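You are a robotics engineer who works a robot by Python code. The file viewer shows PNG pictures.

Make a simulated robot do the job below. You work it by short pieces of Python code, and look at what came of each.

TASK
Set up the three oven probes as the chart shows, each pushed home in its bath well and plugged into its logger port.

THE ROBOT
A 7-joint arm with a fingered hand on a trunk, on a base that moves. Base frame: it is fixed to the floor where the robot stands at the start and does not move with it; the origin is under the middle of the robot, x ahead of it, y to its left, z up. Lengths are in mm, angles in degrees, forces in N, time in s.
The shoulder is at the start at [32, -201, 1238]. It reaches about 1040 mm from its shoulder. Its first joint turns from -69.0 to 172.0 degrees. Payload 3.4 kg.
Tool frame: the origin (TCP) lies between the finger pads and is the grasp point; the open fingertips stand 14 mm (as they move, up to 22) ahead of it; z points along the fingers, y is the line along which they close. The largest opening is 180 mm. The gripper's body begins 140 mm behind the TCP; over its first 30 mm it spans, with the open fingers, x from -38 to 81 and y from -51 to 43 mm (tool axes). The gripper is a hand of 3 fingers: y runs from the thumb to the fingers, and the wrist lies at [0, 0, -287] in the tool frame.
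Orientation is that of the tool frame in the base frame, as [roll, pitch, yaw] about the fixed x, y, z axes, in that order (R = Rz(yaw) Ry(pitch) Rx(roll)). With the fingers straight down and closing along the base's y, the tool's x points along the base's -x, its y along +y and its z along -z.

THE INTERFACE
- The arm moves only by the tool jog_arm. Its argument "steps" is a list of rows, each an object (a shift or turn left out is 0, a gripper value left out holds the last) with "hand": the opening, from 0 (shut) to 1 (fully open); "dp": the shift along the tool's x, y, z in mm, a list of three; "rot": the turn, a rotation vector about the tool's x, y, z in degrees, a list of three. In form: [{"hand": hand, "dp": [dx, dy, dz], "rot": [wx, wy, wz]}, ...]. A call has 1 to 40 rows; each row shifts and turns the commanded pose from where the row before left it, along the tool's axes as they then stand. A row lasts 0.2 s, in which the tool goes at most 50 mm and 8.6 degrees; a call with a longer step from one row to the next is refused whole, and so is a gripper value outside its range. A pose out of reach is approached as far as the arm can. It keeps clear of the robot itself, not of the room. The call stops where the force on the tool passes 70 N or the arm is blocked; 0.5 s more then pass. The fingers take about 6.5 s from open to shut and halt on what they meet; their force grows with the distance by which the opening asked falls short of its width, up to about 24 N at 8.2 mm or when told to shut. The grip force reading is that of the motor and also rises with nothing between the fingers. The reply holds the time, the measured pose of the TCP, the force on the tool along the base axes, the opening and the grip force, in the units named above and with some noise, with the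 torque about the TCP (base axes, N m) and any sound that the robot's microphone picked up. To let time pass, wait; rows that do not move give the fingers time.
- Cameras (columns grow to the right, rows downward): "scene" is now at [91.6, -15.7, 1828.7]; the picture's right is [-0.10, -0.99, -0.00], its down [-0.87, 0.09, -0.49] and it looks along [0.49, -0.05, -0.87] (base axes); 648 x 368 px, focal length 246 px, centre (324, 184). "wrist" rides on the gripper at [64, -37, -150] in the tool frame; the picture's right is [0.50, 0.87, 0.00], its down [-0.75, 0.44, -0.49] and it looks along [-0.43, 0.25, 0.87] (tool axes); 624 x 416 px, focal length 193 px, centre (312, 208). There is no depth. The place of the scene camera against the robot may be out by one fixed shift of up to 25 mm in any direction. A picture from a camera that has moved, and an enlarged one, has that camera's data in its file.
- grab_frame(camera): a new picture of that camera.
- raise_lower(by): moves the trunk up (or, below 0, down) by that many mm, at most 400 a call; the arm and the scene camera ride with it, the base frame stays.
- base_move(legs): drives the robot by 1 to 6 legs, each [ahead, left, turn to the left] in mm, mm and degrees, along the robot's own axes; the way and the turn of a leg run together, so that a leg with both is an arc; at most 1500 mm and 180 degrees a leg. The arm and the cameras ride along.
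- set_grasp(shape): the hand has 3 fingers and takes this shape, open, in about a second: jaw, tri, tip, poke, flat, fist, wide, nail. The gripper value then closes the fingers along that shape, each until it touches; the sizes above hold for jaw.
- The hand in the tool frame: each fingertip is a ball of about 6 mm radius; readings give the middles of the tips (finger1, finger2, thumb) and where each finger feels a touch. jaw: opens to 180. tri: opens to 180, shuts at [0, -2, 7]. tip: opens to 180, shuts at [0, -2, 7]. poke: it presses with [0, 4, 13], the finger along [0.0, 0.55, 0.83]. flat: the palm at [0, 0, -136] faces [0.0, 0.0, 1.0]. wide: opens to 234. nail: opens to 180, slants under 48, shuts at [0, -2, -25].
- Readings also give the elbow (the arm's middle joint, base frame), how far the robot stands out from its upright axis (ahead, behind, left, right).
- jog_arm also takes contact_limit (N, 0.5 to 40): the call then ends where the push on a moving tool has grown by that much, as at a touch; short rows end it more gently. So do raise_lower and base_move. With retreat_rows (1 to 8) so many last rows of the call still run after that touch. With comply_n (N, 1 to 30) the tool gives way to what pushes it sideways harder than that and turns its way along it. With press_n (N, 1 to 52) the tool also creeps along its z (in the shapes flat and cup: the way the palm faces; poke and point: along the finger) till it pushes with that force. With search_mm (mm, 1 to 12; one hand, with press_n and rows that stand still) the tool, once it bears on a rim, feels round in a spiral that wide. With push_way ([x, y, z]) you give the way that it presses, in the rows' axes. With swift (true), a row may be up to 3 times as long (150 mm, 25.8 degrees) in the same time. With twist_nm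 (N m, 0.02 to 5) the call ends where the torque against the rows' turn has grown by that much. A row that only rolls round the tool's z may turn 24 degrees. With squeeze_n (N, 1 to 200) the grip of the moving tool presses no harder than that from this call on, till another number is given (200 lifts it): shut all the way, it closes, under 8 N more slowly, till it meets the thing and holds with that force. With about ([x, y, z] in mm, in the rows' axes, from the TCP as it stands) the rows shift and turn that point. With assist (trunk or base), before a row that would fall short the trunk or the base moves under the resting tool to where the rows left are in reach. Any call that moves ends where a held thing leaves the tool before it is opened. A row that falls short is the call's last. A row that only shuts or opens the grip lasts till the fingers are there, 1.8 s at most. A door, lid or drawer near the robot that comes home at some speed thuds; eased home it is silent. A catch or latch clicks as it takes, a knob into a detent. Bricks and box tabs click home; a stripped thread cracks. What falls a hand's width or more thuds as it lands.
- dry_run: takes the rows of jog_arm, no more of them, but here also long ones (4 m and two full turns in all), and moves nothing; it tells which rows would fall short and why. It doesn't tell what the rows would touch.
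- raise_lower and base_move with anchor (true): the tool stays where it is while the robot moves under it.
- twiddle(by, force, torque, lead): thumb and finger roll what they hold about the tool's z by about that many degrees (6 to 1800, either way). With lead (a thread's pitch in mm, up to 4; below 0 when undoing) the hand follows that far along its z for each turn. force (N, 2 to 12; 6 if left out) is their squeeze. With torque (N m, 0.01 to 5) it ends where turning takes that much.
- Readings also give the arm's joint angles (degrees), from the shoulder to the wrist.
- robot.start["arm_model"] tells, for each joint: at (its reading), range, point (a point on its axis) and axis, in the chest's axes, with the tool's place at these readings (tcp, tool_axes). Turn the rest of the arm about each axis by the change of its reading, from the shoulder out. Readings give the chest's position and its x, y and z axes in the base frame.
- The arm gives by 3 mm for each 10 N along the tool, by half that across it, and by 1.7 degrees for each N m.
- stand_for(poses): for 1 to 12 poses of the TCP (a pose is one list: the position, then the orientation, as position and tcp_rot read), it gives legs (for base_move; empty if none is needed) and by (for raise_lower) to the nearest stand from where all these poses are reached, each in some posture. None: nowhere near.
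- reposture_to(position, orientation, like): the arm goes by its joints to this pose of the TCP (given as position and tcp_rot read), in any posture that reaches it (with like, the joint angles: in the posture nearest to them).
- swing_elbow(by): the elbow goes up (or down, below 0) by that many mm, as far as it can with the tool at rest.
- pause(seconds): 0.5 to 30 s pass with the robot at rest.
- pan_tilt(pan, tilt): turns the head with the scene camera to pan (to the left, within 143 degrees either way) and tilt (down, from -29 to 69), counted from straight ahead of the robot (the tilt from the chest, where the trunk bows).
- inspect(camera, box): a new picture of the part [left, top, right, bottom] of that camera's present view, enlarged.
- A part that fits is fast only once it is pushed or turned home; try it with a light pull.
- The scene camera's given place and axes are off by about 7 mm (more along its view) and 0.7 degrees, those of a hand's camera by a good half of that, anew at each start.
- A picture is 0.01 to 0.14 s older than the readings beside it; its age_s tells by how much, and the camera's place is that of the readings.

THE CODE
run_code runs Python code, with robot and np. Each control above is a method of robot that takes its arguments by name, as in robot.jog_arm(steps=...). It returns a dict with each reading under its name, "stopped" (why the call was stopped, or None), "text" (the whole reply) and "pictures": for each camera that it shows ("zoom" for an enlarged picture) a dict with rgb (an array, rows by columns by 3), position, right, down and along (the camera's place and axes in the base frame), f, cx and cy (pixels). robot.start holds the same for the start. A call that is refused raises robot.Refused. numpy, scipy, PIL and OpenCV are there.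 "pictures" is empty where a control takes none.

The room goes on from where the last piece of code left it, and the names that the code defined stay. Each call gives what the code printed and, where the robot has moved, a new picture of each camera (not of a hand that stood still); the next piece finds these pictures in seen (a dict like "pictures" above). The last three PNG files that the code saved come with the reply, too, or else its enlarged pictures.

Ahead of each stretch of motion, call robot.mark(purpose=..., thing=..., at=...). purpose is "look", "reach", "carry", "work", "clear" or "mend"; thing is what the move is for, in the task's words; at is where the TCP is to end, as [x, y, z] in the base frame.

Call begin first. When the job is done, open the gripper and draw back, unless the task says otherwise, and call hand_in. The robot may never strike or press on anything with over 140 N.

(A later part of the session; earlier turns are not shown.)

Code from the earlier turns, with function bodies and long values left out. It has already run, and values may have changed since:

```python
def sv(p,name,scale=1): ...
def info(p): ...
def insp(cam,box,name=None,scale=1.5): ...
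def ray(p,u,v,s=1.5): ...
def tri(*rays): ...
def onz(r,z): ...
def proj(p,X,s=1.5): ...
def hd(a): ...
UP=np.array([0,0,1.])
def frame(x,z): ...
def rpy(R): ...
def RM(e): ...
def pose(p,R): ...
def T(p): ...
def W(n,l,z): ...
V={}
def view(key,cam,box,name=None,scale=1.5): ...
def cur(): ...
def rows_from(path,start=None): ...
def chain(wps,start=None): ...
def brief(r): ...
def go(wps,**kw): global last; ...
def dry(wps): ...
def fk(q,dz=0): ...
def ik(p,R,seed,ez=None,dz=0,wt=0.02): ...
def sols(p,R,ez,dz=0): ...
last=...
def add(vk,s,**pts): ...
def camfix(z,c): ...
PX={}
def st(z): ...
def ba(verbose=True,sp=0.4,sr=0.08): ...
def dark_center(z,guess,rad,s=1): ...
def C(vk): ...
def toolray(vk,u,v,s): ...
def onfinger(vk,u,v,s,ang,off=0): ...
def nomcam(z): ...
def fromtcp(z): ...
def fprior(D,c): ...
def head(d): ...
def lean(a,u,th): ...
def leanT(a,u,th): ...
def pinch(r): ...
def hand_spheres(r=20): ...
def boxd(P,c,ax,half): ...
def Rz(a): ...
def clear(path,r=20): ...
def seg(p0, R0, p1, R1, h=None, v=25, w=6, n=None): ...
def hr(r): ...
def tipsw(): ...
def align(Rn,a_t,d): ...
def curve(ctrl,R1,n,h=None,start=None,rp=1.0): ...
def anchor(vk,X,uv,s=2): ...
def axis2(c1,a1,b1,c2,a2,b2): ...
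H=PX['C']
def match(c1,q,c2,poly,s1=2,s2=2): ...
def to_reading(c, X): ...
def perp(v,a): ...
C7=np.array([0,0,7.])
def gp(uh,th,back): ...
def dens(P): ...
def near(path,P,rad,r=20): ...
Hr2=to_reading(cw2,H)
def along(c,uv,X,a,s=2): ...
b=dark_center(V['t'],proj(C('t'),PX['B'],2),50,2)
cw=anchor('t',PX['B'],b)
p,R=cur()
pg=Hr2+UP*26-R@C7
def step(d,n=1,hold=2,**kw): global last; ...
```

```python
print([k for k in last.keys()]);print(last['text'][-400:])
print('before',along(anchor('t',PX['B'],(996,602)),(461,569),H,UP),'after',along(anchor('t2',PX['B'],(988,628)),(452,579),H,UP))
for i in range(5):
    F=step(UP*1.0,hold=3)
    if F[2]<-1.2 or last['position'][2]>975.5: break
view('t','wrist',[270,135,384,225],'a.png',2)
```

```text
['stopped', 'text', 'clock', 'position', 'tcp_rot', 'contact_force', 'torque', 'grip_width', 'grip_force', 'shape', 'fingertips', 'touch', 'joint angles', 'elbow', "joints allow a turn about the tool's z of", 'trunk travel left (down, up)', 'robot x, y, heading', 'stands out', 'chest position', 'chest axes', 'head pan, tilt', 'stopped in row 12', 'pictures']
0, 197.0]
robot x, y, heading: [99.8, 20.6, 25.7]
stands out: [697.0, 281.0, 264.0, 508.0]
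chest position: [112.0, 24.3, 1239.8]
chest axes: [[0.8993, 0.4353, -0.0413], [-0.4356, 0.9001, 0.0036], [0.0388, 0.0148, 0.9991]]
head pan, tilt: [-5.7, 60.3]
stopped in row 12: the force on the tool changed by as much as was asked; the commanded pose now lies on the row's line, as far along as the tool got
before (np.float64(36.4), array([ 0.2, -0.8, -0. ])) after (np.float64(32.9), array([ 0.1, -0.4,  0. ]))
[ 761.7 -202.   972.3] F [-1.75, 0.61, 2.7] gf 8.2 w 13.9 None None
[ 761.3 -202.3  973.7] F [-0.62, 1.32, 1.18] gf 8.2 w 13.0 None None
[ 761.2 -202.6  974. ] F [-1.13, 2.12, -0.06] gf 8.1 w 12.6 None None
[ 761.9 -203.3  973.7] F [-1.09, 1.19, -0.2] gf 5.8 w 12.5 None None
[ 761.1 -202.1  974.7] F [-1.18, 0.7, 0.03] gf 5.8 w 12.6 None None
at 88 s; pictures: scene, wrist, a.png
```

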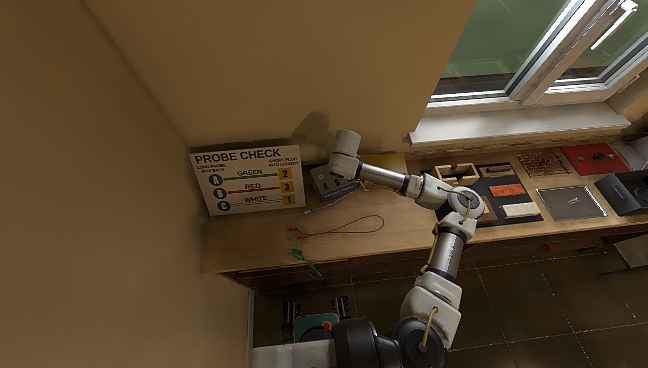

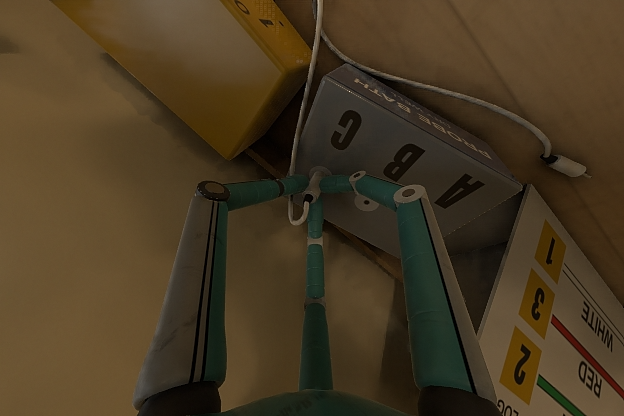

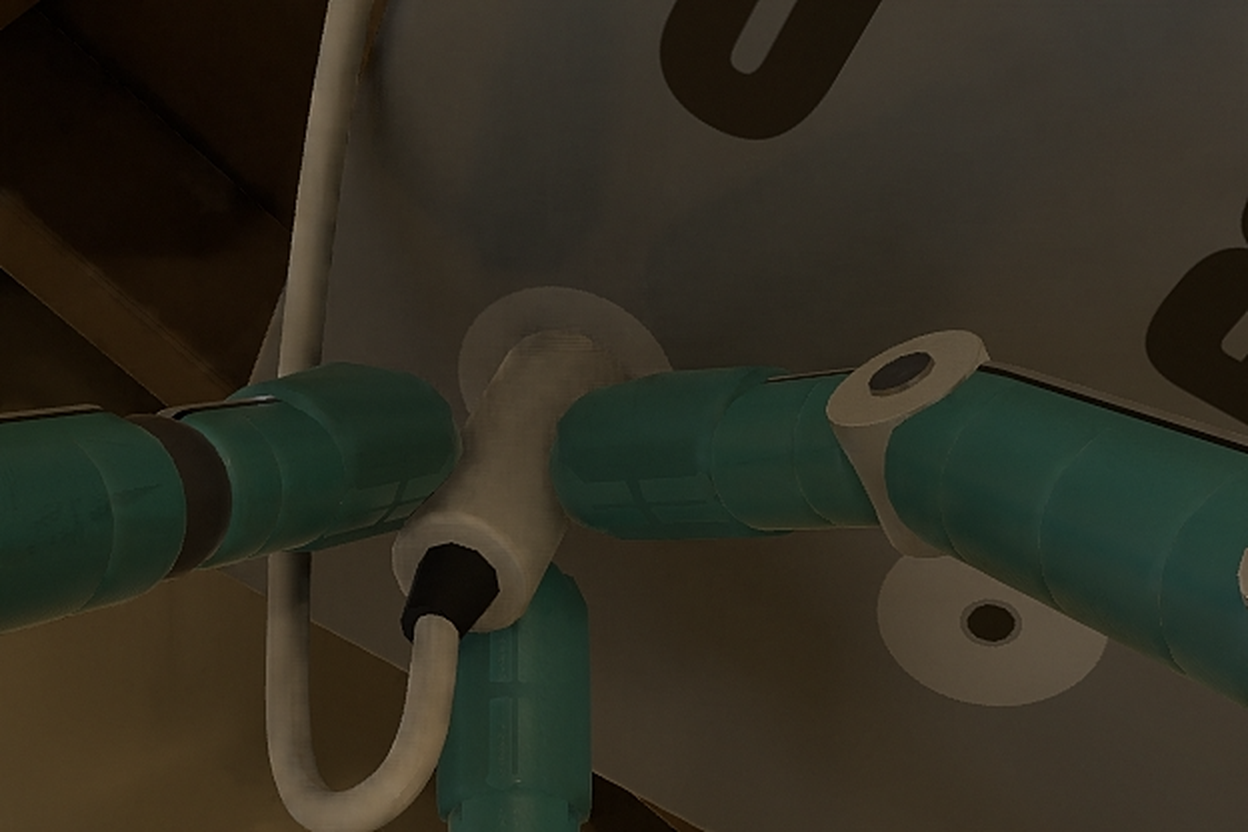

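```python
def hgt(g=[(991,622),(452,580)]):
    z=view('t','wrist',[270,135,384,225],'a.png',2)
    b=dark_center(z,g[0],38,2);c=dark_center(z,g[1],55,2)
    return along(anchor('t',PX['B'],b),c,H,UP)[0]
h0=hgt();print(h0)
for i in range(4):
    F=step(UP*1.0,hold=3);h=hgt();print(h)
    if F[2]<-1.0 or h-h0>1.2: break
```

```text
35.2
[ 761.4 -202.4  974.8] F [-1.48, 1.24, -0.06] gf 5.2 w 12.5 None None
37.1
at 89 s; pictures: scene, wrist, a.png
```

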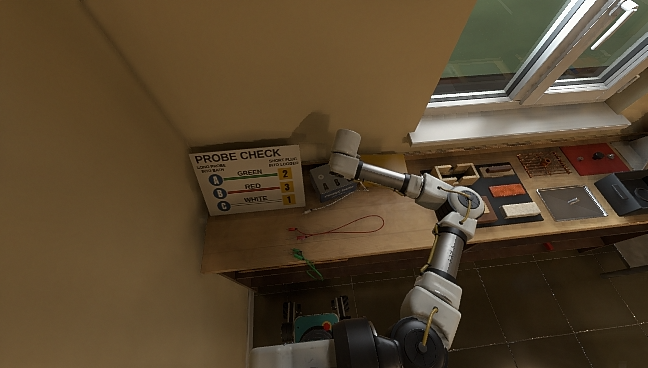

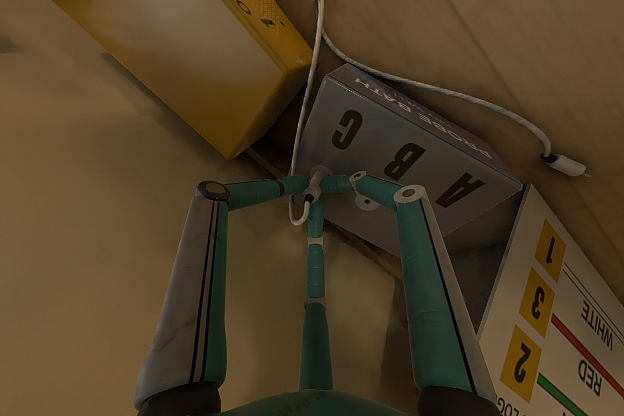

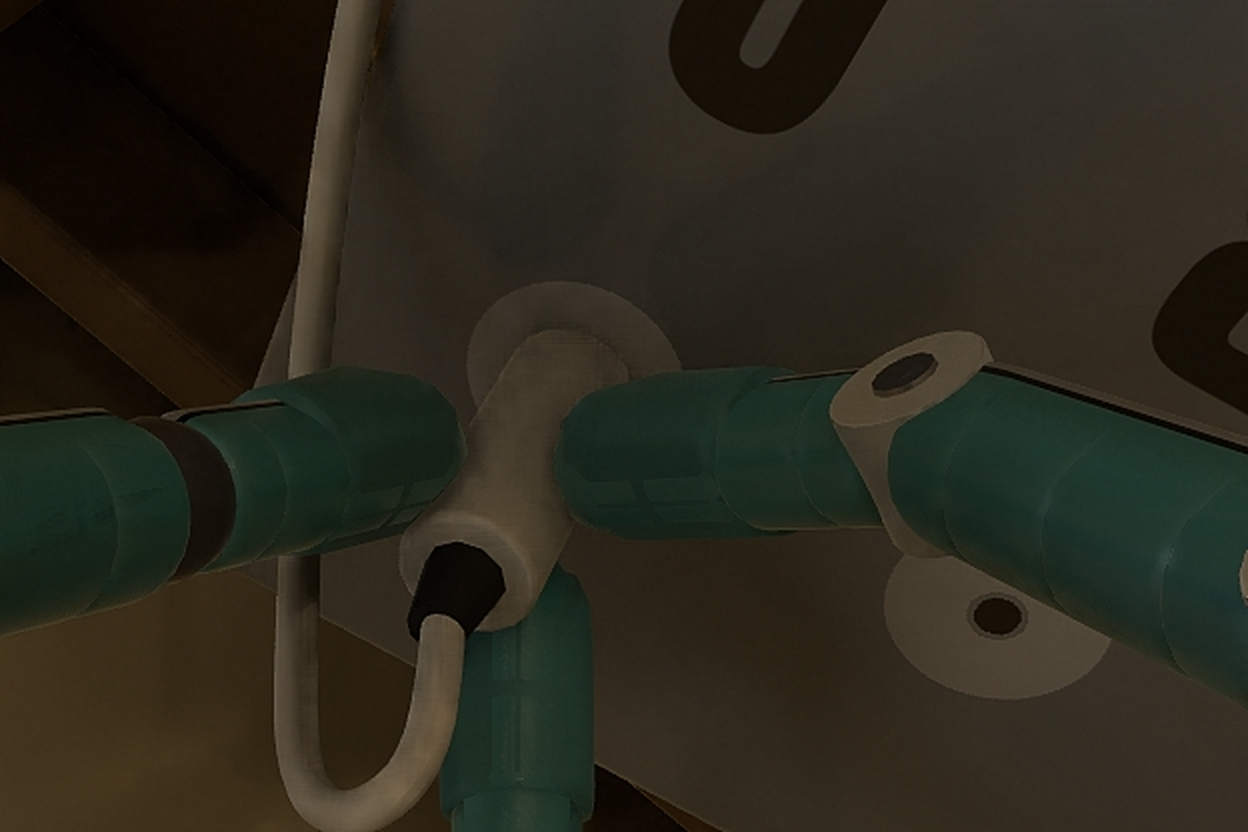

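```python
step(UP*29+np.array([-0.8,0.7,0]),n=6,hold=1)
step(-UP*27,n=9,hold=2,contact_limit=10)
for i in range(8):
    F=step(-UP*2.0,n=1,hold=2)
    if 'snap' in last['text'] or F[2]>13: break
print(last['text'][-200:]);print(hgt())
```

```text
[ 760.5 -202.  1008.2] F [-0.3, -0.7, 0.5] gf 7.6 w 13.1 pop None
[ 761.  -203.   983.5] F [0.11, 0.32, 5.31] gf 8.3 w 13.1 None None
[ 761.4 -200.7  981.7] F [-0.19, 0.1, 4.47] gf 8.2 w 13.1 None None
[ 761.1 -203.1  979.5] F [-0.74, 0.17, 4.81] gf 8.3 w 13.1 None None
[ 759.7 -200.6  977.9] F [-0.18, 0.37, 5.53] gf 8.4 w 13.1 None None
[ 760.7 -203.2  976.6] F [-0.06, 0.64, 5.34] gf 7.8 w 13.1 None None
[ 759.6 -202.5  973.8] F [0.33, 1.88, 6.1] gf 7.9 w 13.1 None None
[ 759.8 -202.3  972.8] F [0.36, 0.55, 6.39] gf 8.1 w 13.1 snap None
[695.0, 280.0, 264.0, 508.0]
chest position: [111.7, 24.6, 1239.9]
chest axes: [[0.8993, 0.4353, -0.0414], [-0.4355, 0.9002, 0.0035], [0.0388, 0.0149, 0.9991]]
head pan, tilt: [-5.7, 60.3]
heard: snap
34.6
at 97 s; pictures: scene, wrist, a.png
```

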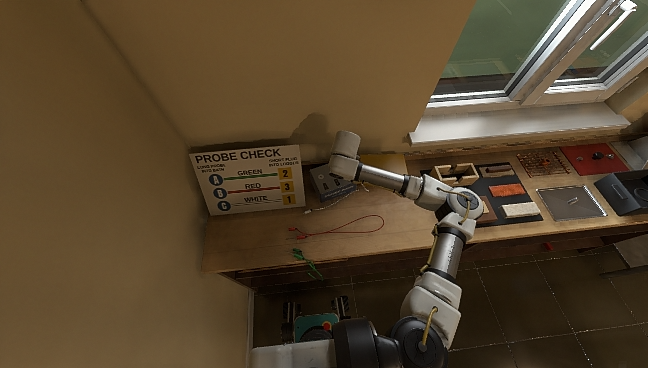

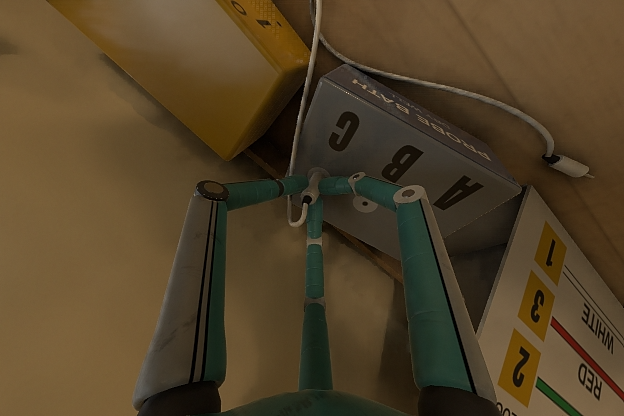

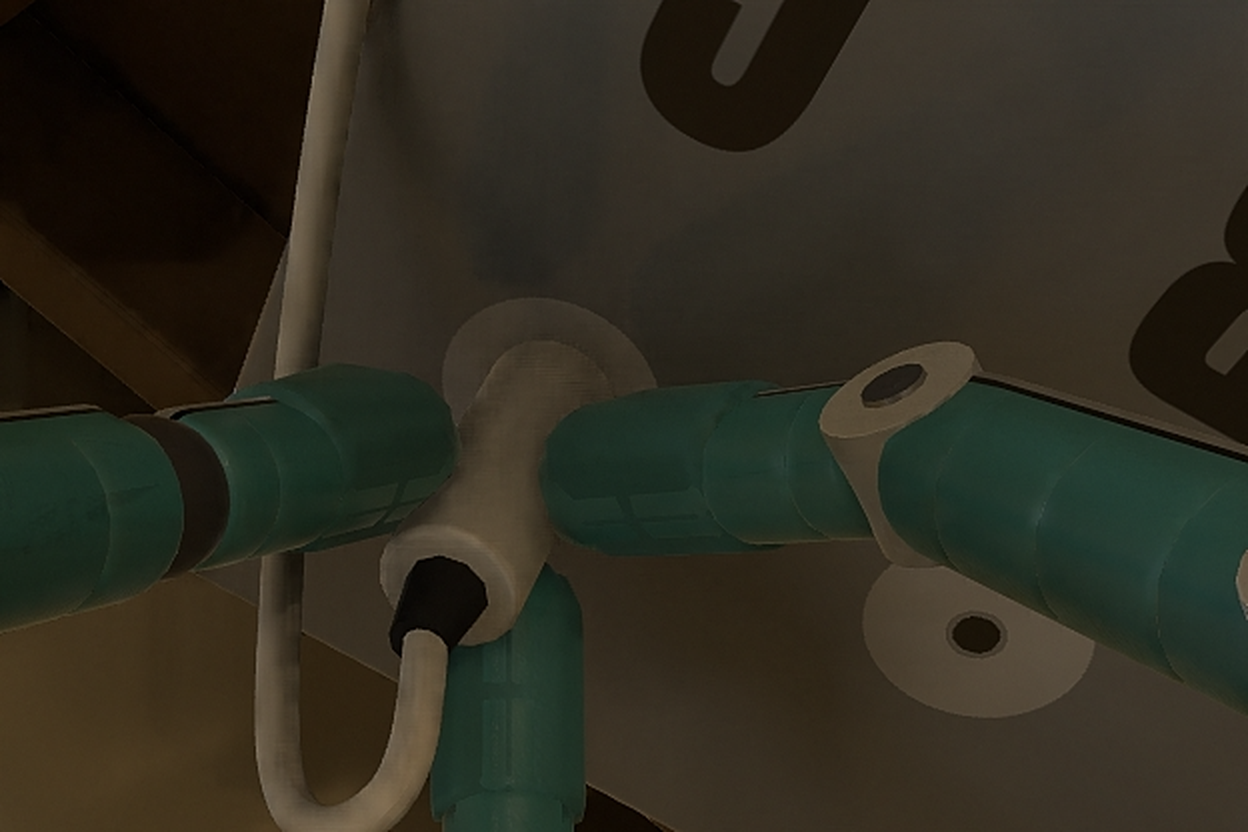

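```python
step(-UP*8,n=4,hold=4);print(hgt([(977,636),(440,600)]))
step(UP*12,n=4,hold=3);h0=hgt();print(h0)
for i in range(5):
    F=step(UP*1.5,hold=3);h=hgt();print(h)
    if F[2]<-1.0 or h-h0>2: break
```

```text
[ 759.5 -201.5  968.5] F [-3.25, -0.98, 15.09] gf 8.1 w 14.0 None None
35.1
[ 759.6 -201.1  971.2] F [-2.57, 0.77, 0.24] gf 8.5 w 13.8 None None
35.1
[ 760.  -203.8  972. ] F [-1.48, 0.65, -4.13] gf 8.2 w 13.8 None None
35.7
at 101 s; pictures: scene, wrist, a.png
```

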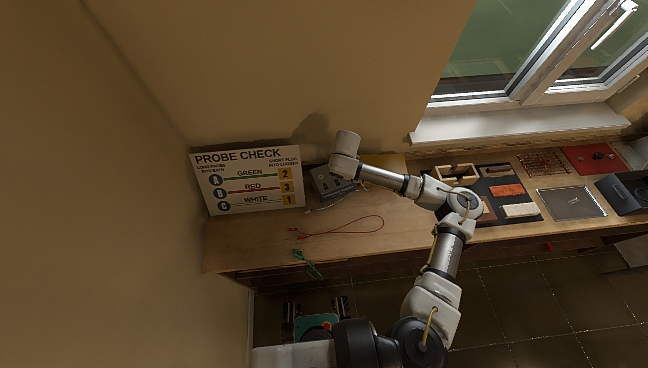

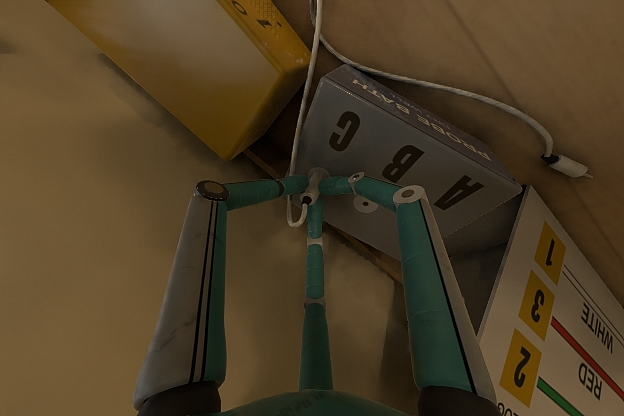

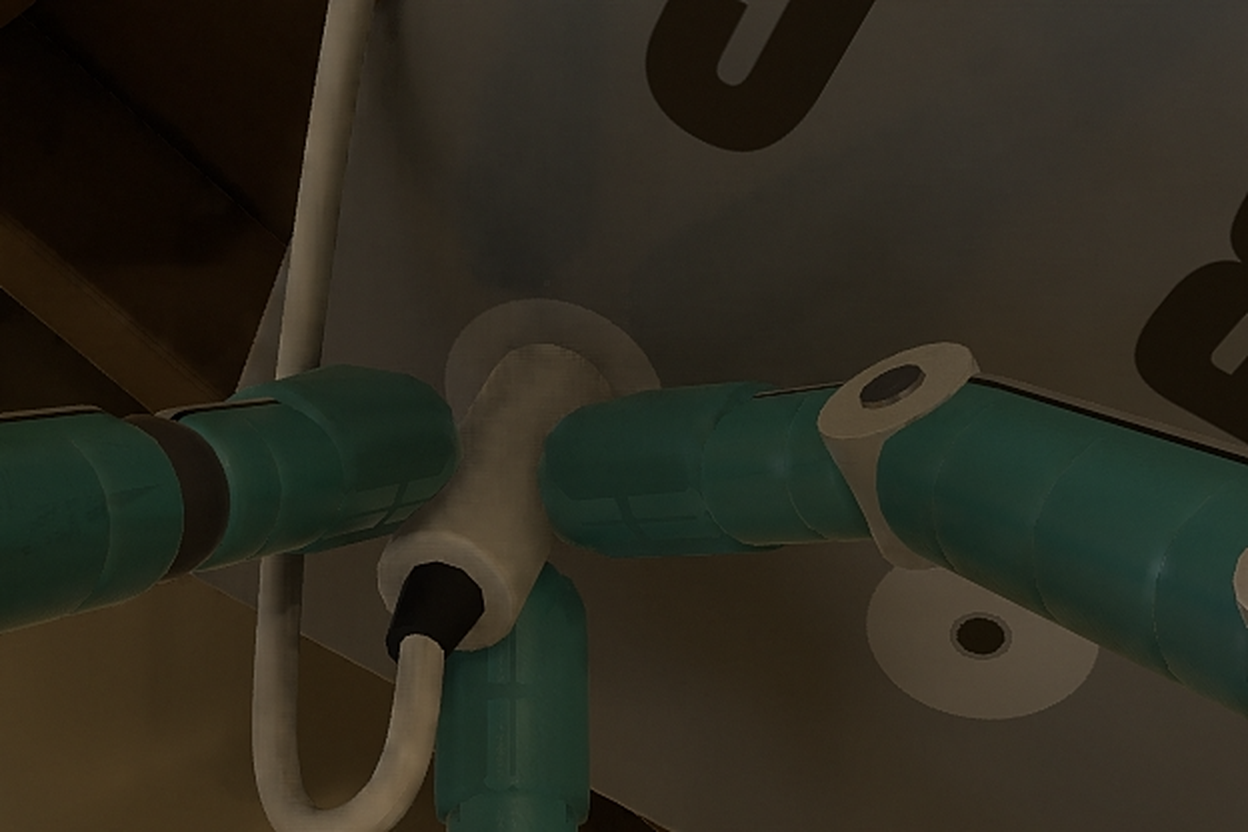

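```python
print(last['contact_force'])
step(-UP*2,n=1,hold=2)
p,R=cur()
robot.mark(purpose='clear',thing='white probe',at=(p+hd(188)*50+UP*15).tolist())
go([dict(p=p,R=R,h=24/180,n=3),dict(p=p+hd(188)*50+UP*15,v=10)],squeeze_n=2.5)
view('t','wrist',[245,165,349,234],'a.png',2)
view('t2','wrist',[430,125,534,194],'b.png',2)
view('ts','scene',[275,175,383,236],'c.png',2)
```

```text
[-1.9, 0.1, -5.2]
[ 760.2 -203.8  972. ] F [-2.37, -0.63, -2.98] gf 8.1 w 12.8 None None
9 rows
stopped None | pos [721.3, 149.2, 984.6] rot [-170.2, 19.2, -141.3] F [-0.5, 0.5, -0.2] w 25.3 gf 0.0
  tips [[16.0, 9.1, 6.7], [-16.1, 9.0, 6.5], [0.1, -17.4, 6.2]] J [83.7, 43.3, -81.6, 119.1, 64.0, -94.9, -28.1] elbow [586.6, -229.5, 1197.9]
   torque: [-0.04, 0.0, 0.0]
   joints allow a turn about the tool's z of: [210.0, -150.0]
at 105 s; pictures: scene, wrist, a.png, b.png, c.png
```

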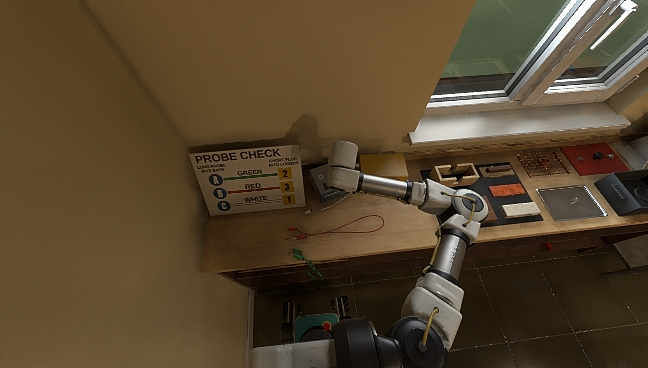

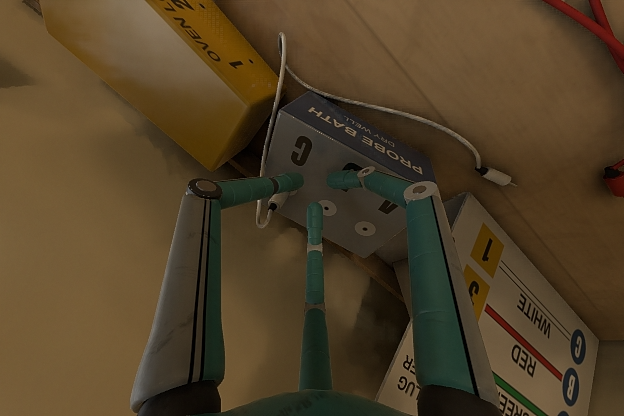

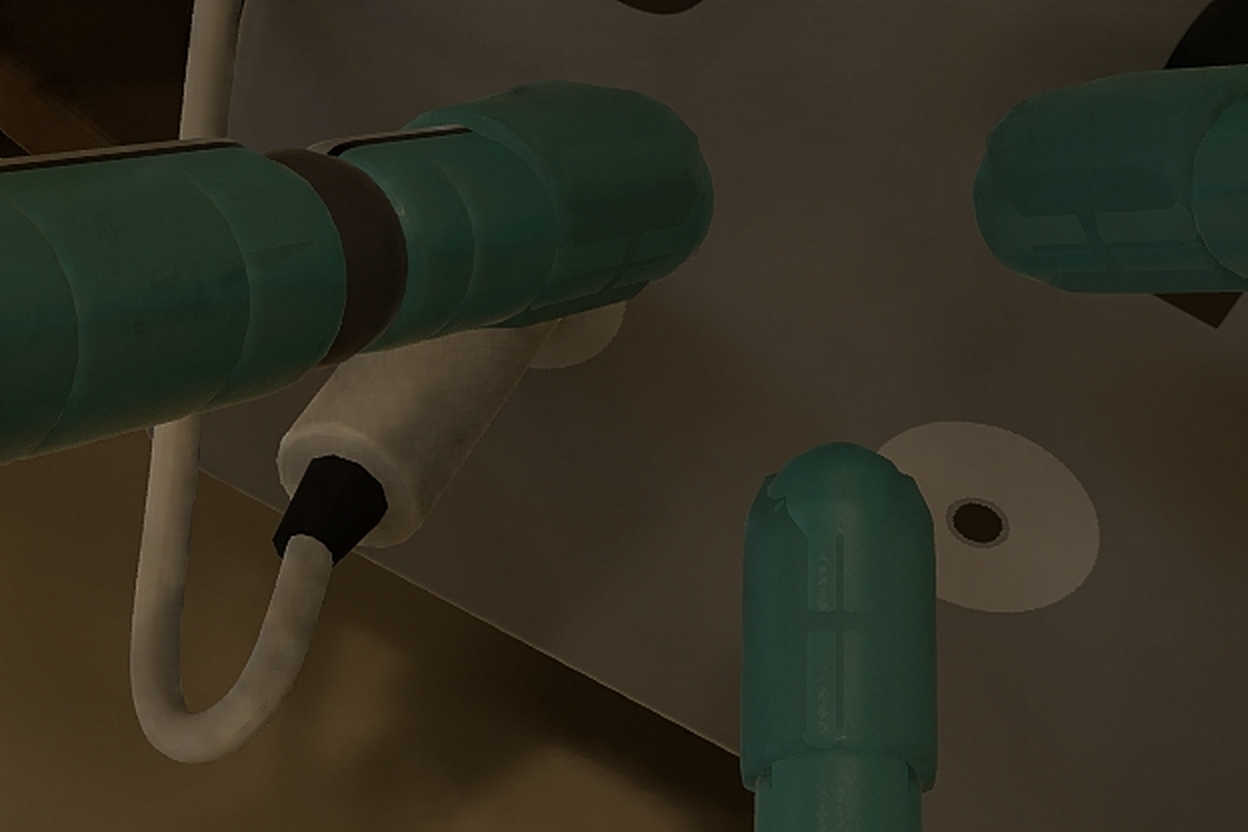

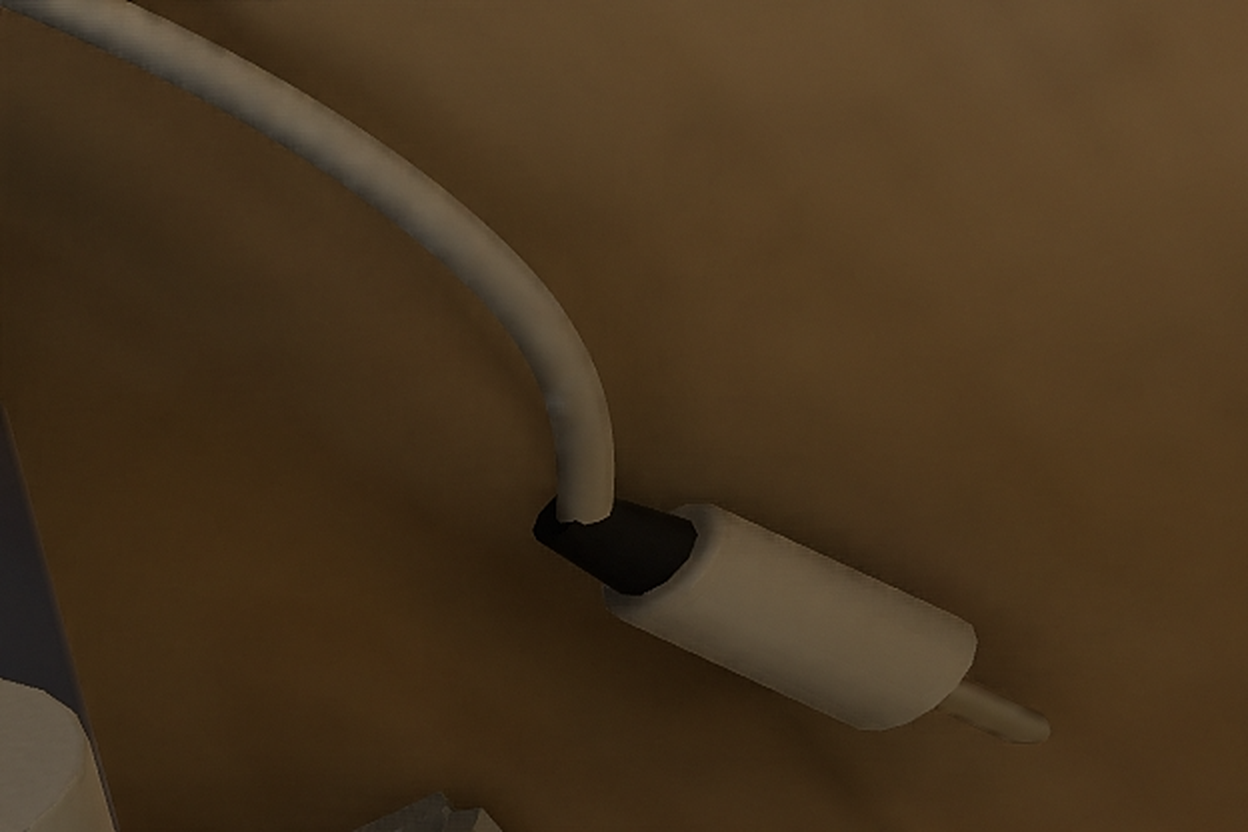

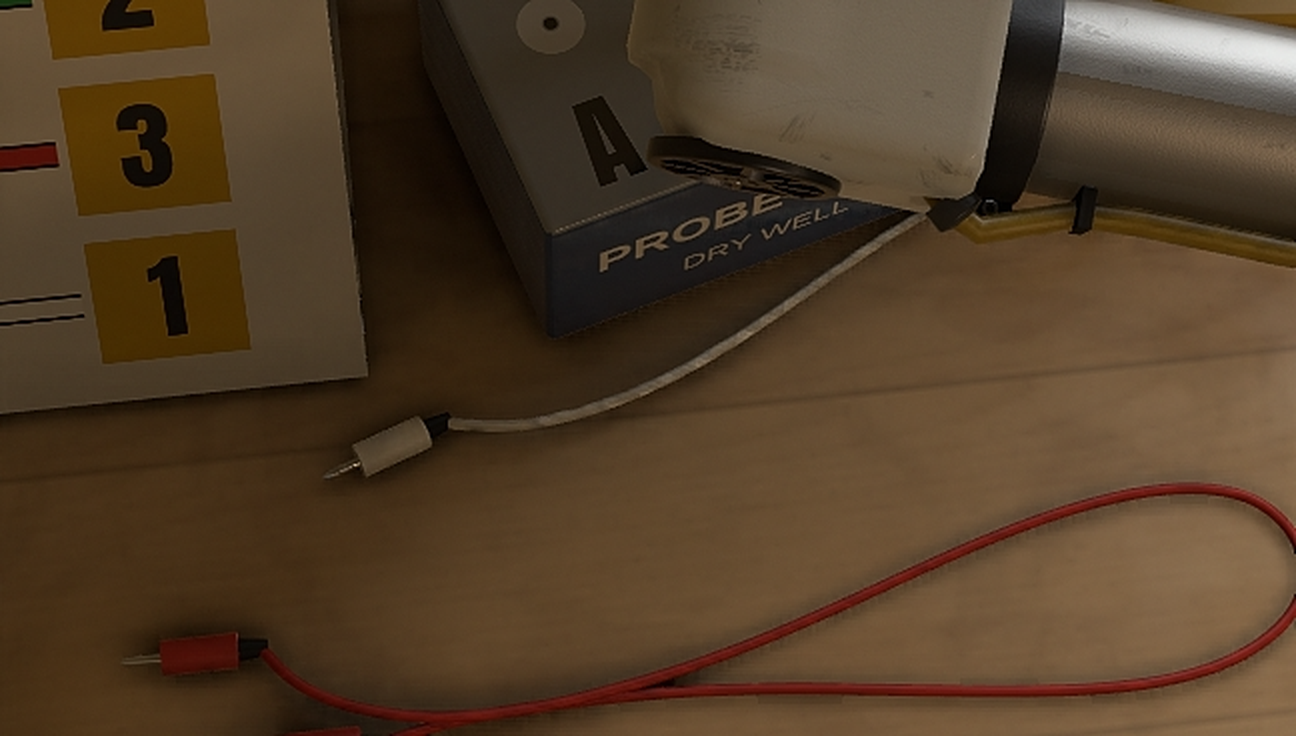

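```python
print('probe top',along(anchor('t',PX['B'],(977.5,523)),(347,485),H,UP))
ZT=859.4;zp=ZT+5.6
def lying(vk,tipuv,backuv,z,s=2):
    c=C(vk);t=onz(ray(c,*tipuv,s),z);b=onz(ray(c,*backuv,s),z)
    if c['cam']=='wrist':
        d=to_reading(c,b)-b;d[2]=0;t=t+d*0.5;b=b+d*0.5
    a=(t-b)/np.linalg.norm(t-b);print(vk,'tip',T(t),'back',T(b),'len %.1f head %.1f'%(np.linalg.norm(t-b),head(a)));return b,a
b1,a1=lying('t2',(1050,733),(655,556),zp)
b2,a2=lying('ts',(324,479),(426,430),zp)
def side(cen,a,r,z):
    # finger 2 on the right of the heading a, hand straight down
    e=np.cross(a,UP);R=frame(hd(head(e)+150),-UP);c=np.array([*cen[:2],z])-e*r/4
    return dict(p=c-R@C7,R=R)
cen=b1+a1*12.5
w0_=side(cen,a1,18,ZT+30);print(T(w0_['R']@hd(150)))
p,R=cur()
wp=curve([W(620,-130,1000),w0_['p']+UP*50,w0_['p']],w0_['R'],12)
print(clear(chain(wp),18));print(clear(chain([side(cen,a1,18,ZT+8.5)],(w0_['p'],w0_['R'])),18))
dry(wp)
```

```text
probe top (np.float64(33.7), array([ 0. , -0.4, -0. ]))
t2 tip [605.1  -9.6 865. ] back [619.7 -47.4 865. ] len 40.6 head 137.5
ts tip [607.7  -9.3 865. ] back [622.6 -46.6 865. ] len 40.1 head 138.1
[0.9 0.4 0. ]
{'table': (23.5, 11, 0), 'bath': (14.5, 5, 15), 'logger': (82.4, 0, 31), 'wall': (100.2, 0, 24), 'chart': (18.8, 11, 19)}
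{'table': (2.0, 0, 0), 'bath': (39.6, 0, 38), 'logger': (202.4, 0, 39), 'wall': (144.0, 0, 48), 'chart': (8.3, 0, 19)}
every row is in reach
fingertips at the last pose, as now bent (base frame): [[547.0, 242.0, 888.0], [578.0, 252.0, 888.0], [571.0, 222.0, 888.0]]
at 105 s; pictures: scene, wrist
```

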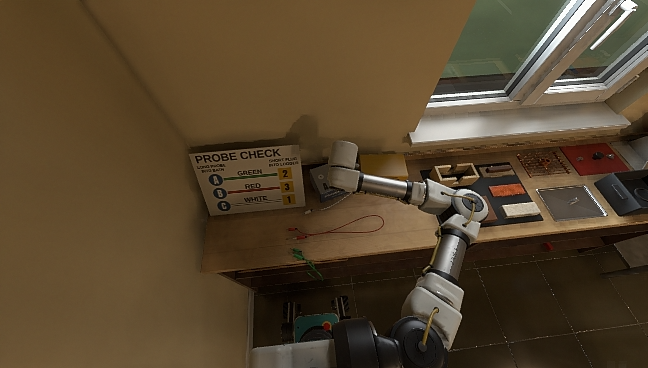

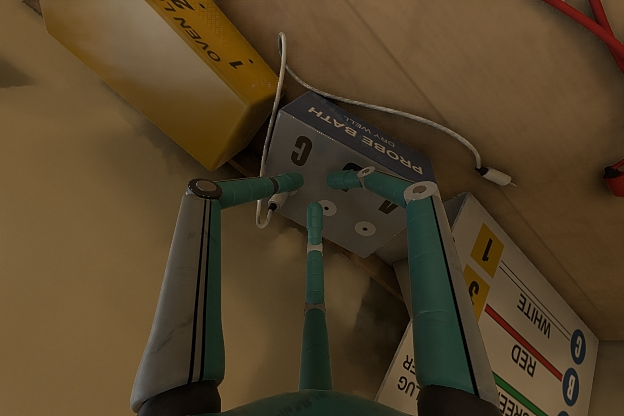

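```python
robot.mark(purpose='reach',thing='white plug',at=side(cen,a1,18,ZT+8.5)['p'].tolist())
go(wp)
view('t','wrist',[262,160,366,229],'a.png',2)
view('ts','scene',[295,155,403,216],'b.png',2)
```

```text
12 rows
stopped None | pos [563.4, 238.6, 896.2] rot [-179.8, 0.3, -162.3] F [0.2, -0.1, -0.1] w 25.3 gf 0.0
  tips [[16.0, 9.1, 6.7], [-16.1, 9.0, 6.5], [0.1, -17.4, 6.2]] J [76.1, 26.6, -80.4, 113.0, 77.1, -97.9, 2.3] elbow [585.4, -123.9, 1146.6]
   torque: [-0.02, 0.0, -0.03]
   joints allow a turn about the tool's z of: [170.0, -170.0]
at 108 s; pictures: scene, wrist, a.png, b.png
```

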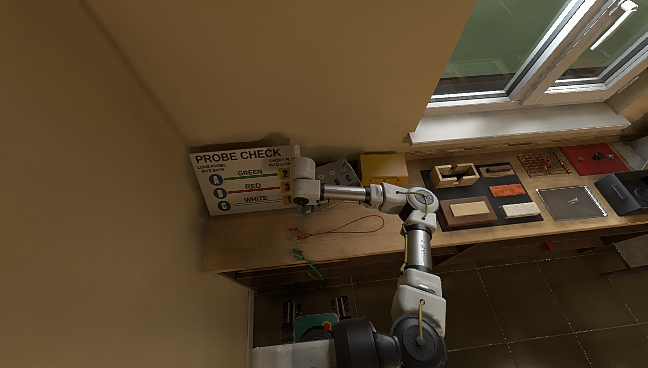

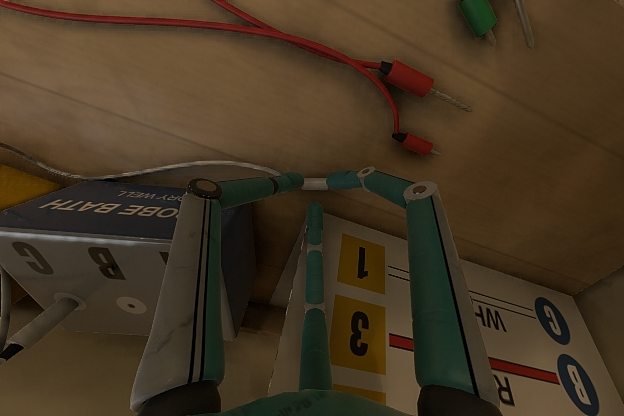

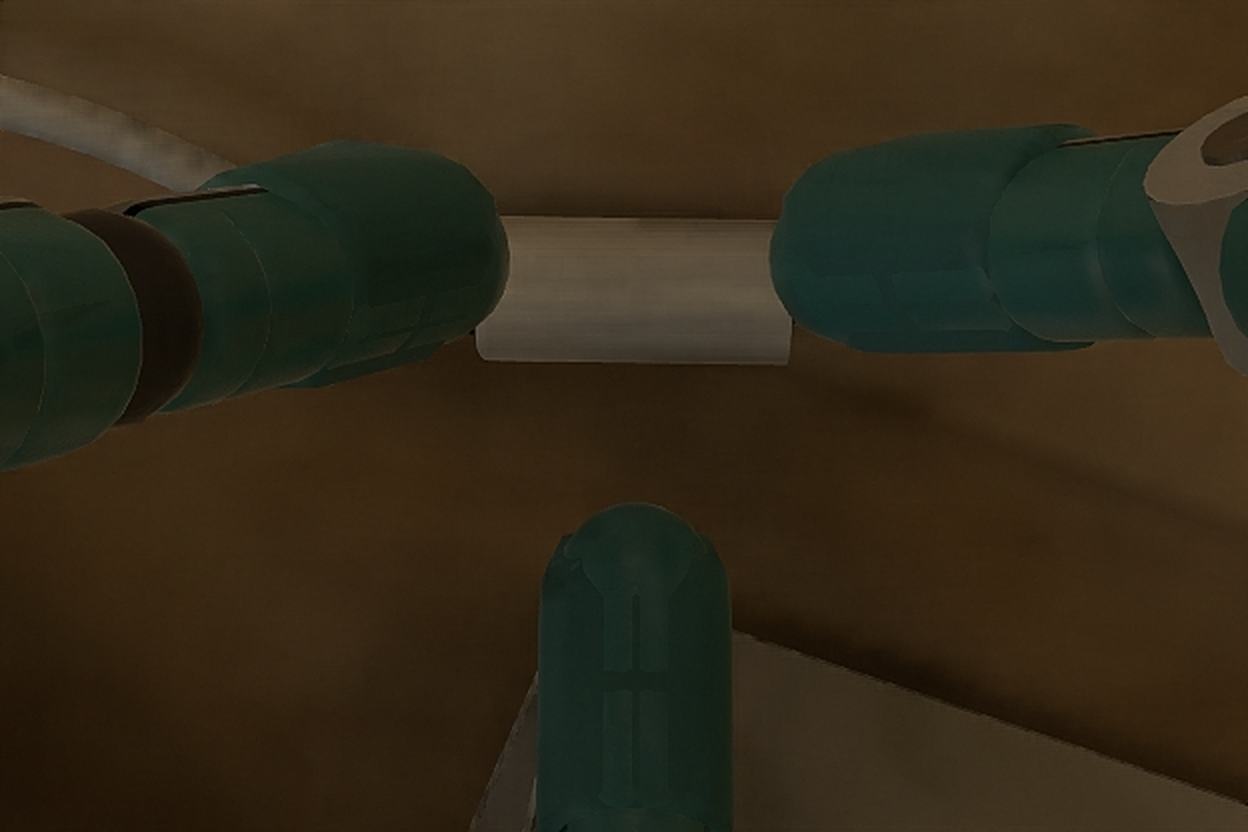

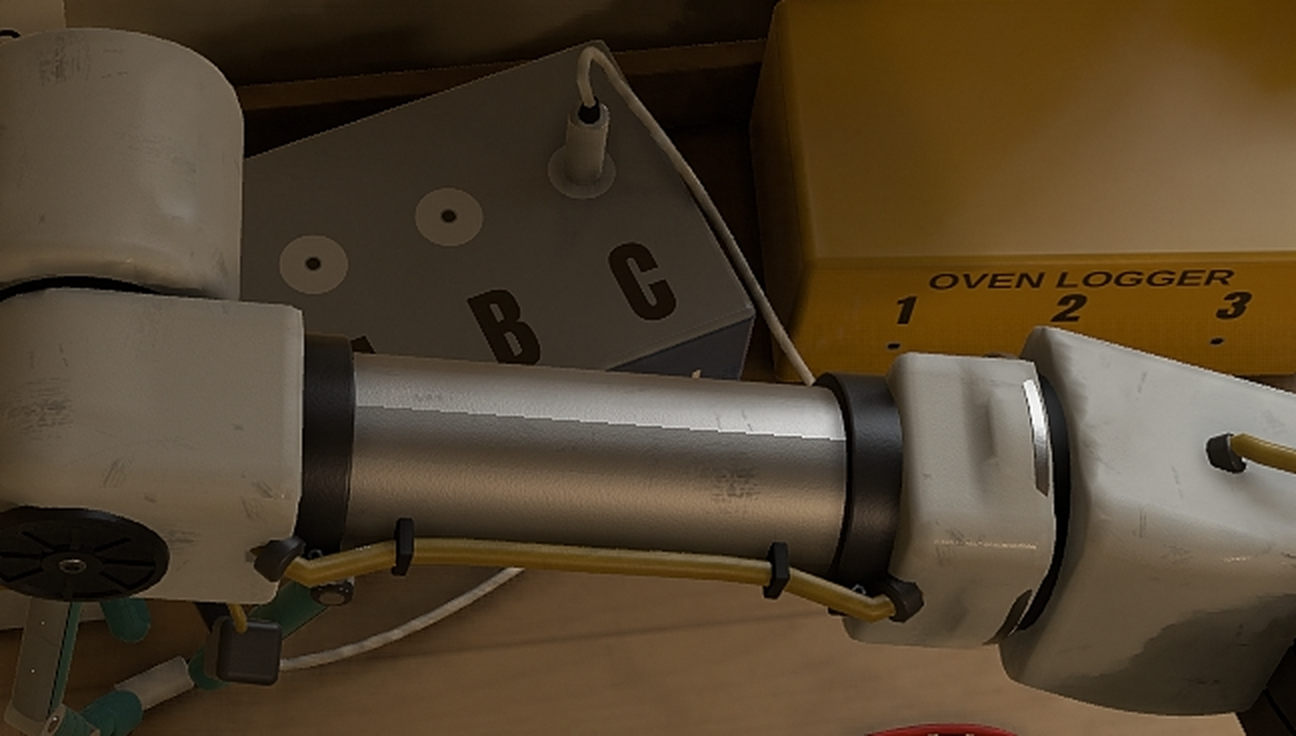

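```python
view('tC','wrist',[20,275,124,344],'c.png',2)
b1,a1=lying('t',(791,292),(478,287),zp)
print('dia',np.arccos(ray(C('t'),634,217,2)[1]@ray(C('t'),634,362,2)[1])*np.linalg.norm(b1+a1*13-C('t')['position']))
cen=b1+a1*13
g=side(cen,a1,16.5,ZT+8.5)
go([dict(p=g['p']+UP*4,R=g['R'],v=5),dict(p=g['p']-UP*5,v=0.7)],contact_limit=2)
print([T(x) for x in tipsw()])
def hand(h,n=4,**kw):
    global last
    last=robot.jog_arm(steps=[{'hand':h/180}]+[{} for i in range(n)],**kw);brief(last)
hand(15,3,squeeze_n=2.5)
print([T(x) for x in tipsw()])
view('t','wrist',[262,160,366,229],'a.png',2)
view('ts','scene',[275,175,383,236],'b.png',2)
```

```text
t tip [609.6 -23.4 865. ] back [618.8 -48.1 865. ] len 26.3 head 136.8
dia 12.089152124814055
17 rows
stopped stopped in row 12: the force on the tool changed by as much as was asked; the commanded pose now lies on the row's line, as far along as the tool got | pos [565.5, 237.6, 874.1] rot [-179.9, 0.2, -163.1] F [-0.6, 0.8, 0.1] w 24.9 gf 0.0
  tips [[16.0, 9.1, 6.7], [-14.9, 8.7, 6.7], [0.1, -17.4, 6.2]] J [74.3, 26.9, -81.5, 112.4, 74.9, -96.4, 2.5] elbow [584.8, -127.1, 1132.4]
   torque: [0.01, -0.04, 0.0]
   touch: [-, [-43.3, 23.5, -18.5], -]
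   joints allow a turn about the tool's z of: [170.0, -170.0]
   stopped in row 12: the force on the tool changed by as much as was asked; the commanded pose now lies on the row's line, as far along as the tool got
[array([597.9, -27. , 867.3]), array([628.3, -32.5, 867.4]), array([609.2, -55.8, 867.9])]
stopped None | pos [565.7, 237.8, 874.1] rot [-179.9, 0.1, -163.1] F [0.3, -0.6, 0.0] w 18.6 gf 2.6
  tips [[10.4, 5.9, 7.0], [-12.6, 6.4, 6.6], [0.1, -15.1, 6.6]] J [74.4, 26.9, -81.4, 112.3, 75.0, -96.5, 2.5] elbow [581.6, -126.1, 1134.2]
   mean force: [-0.42, -0.18, 0.2]
   torque: [-0.04, 0.01, 0.02]
   touch: [[7.3, 8.1, 7.7], [-7.6, 3.9, 8.3], [-3.2, -11.5, 8.1]]
   joints allow a turn about the tool's z of: [170.0, -170.0]
[array([603.2, -31. , 867.1]), array([625.9, -34.3, 867.5]), array([609.9, -53.4, 867.5])]
at 113 s; pictures: scene, wrist, c.png, a.png, b.png
```

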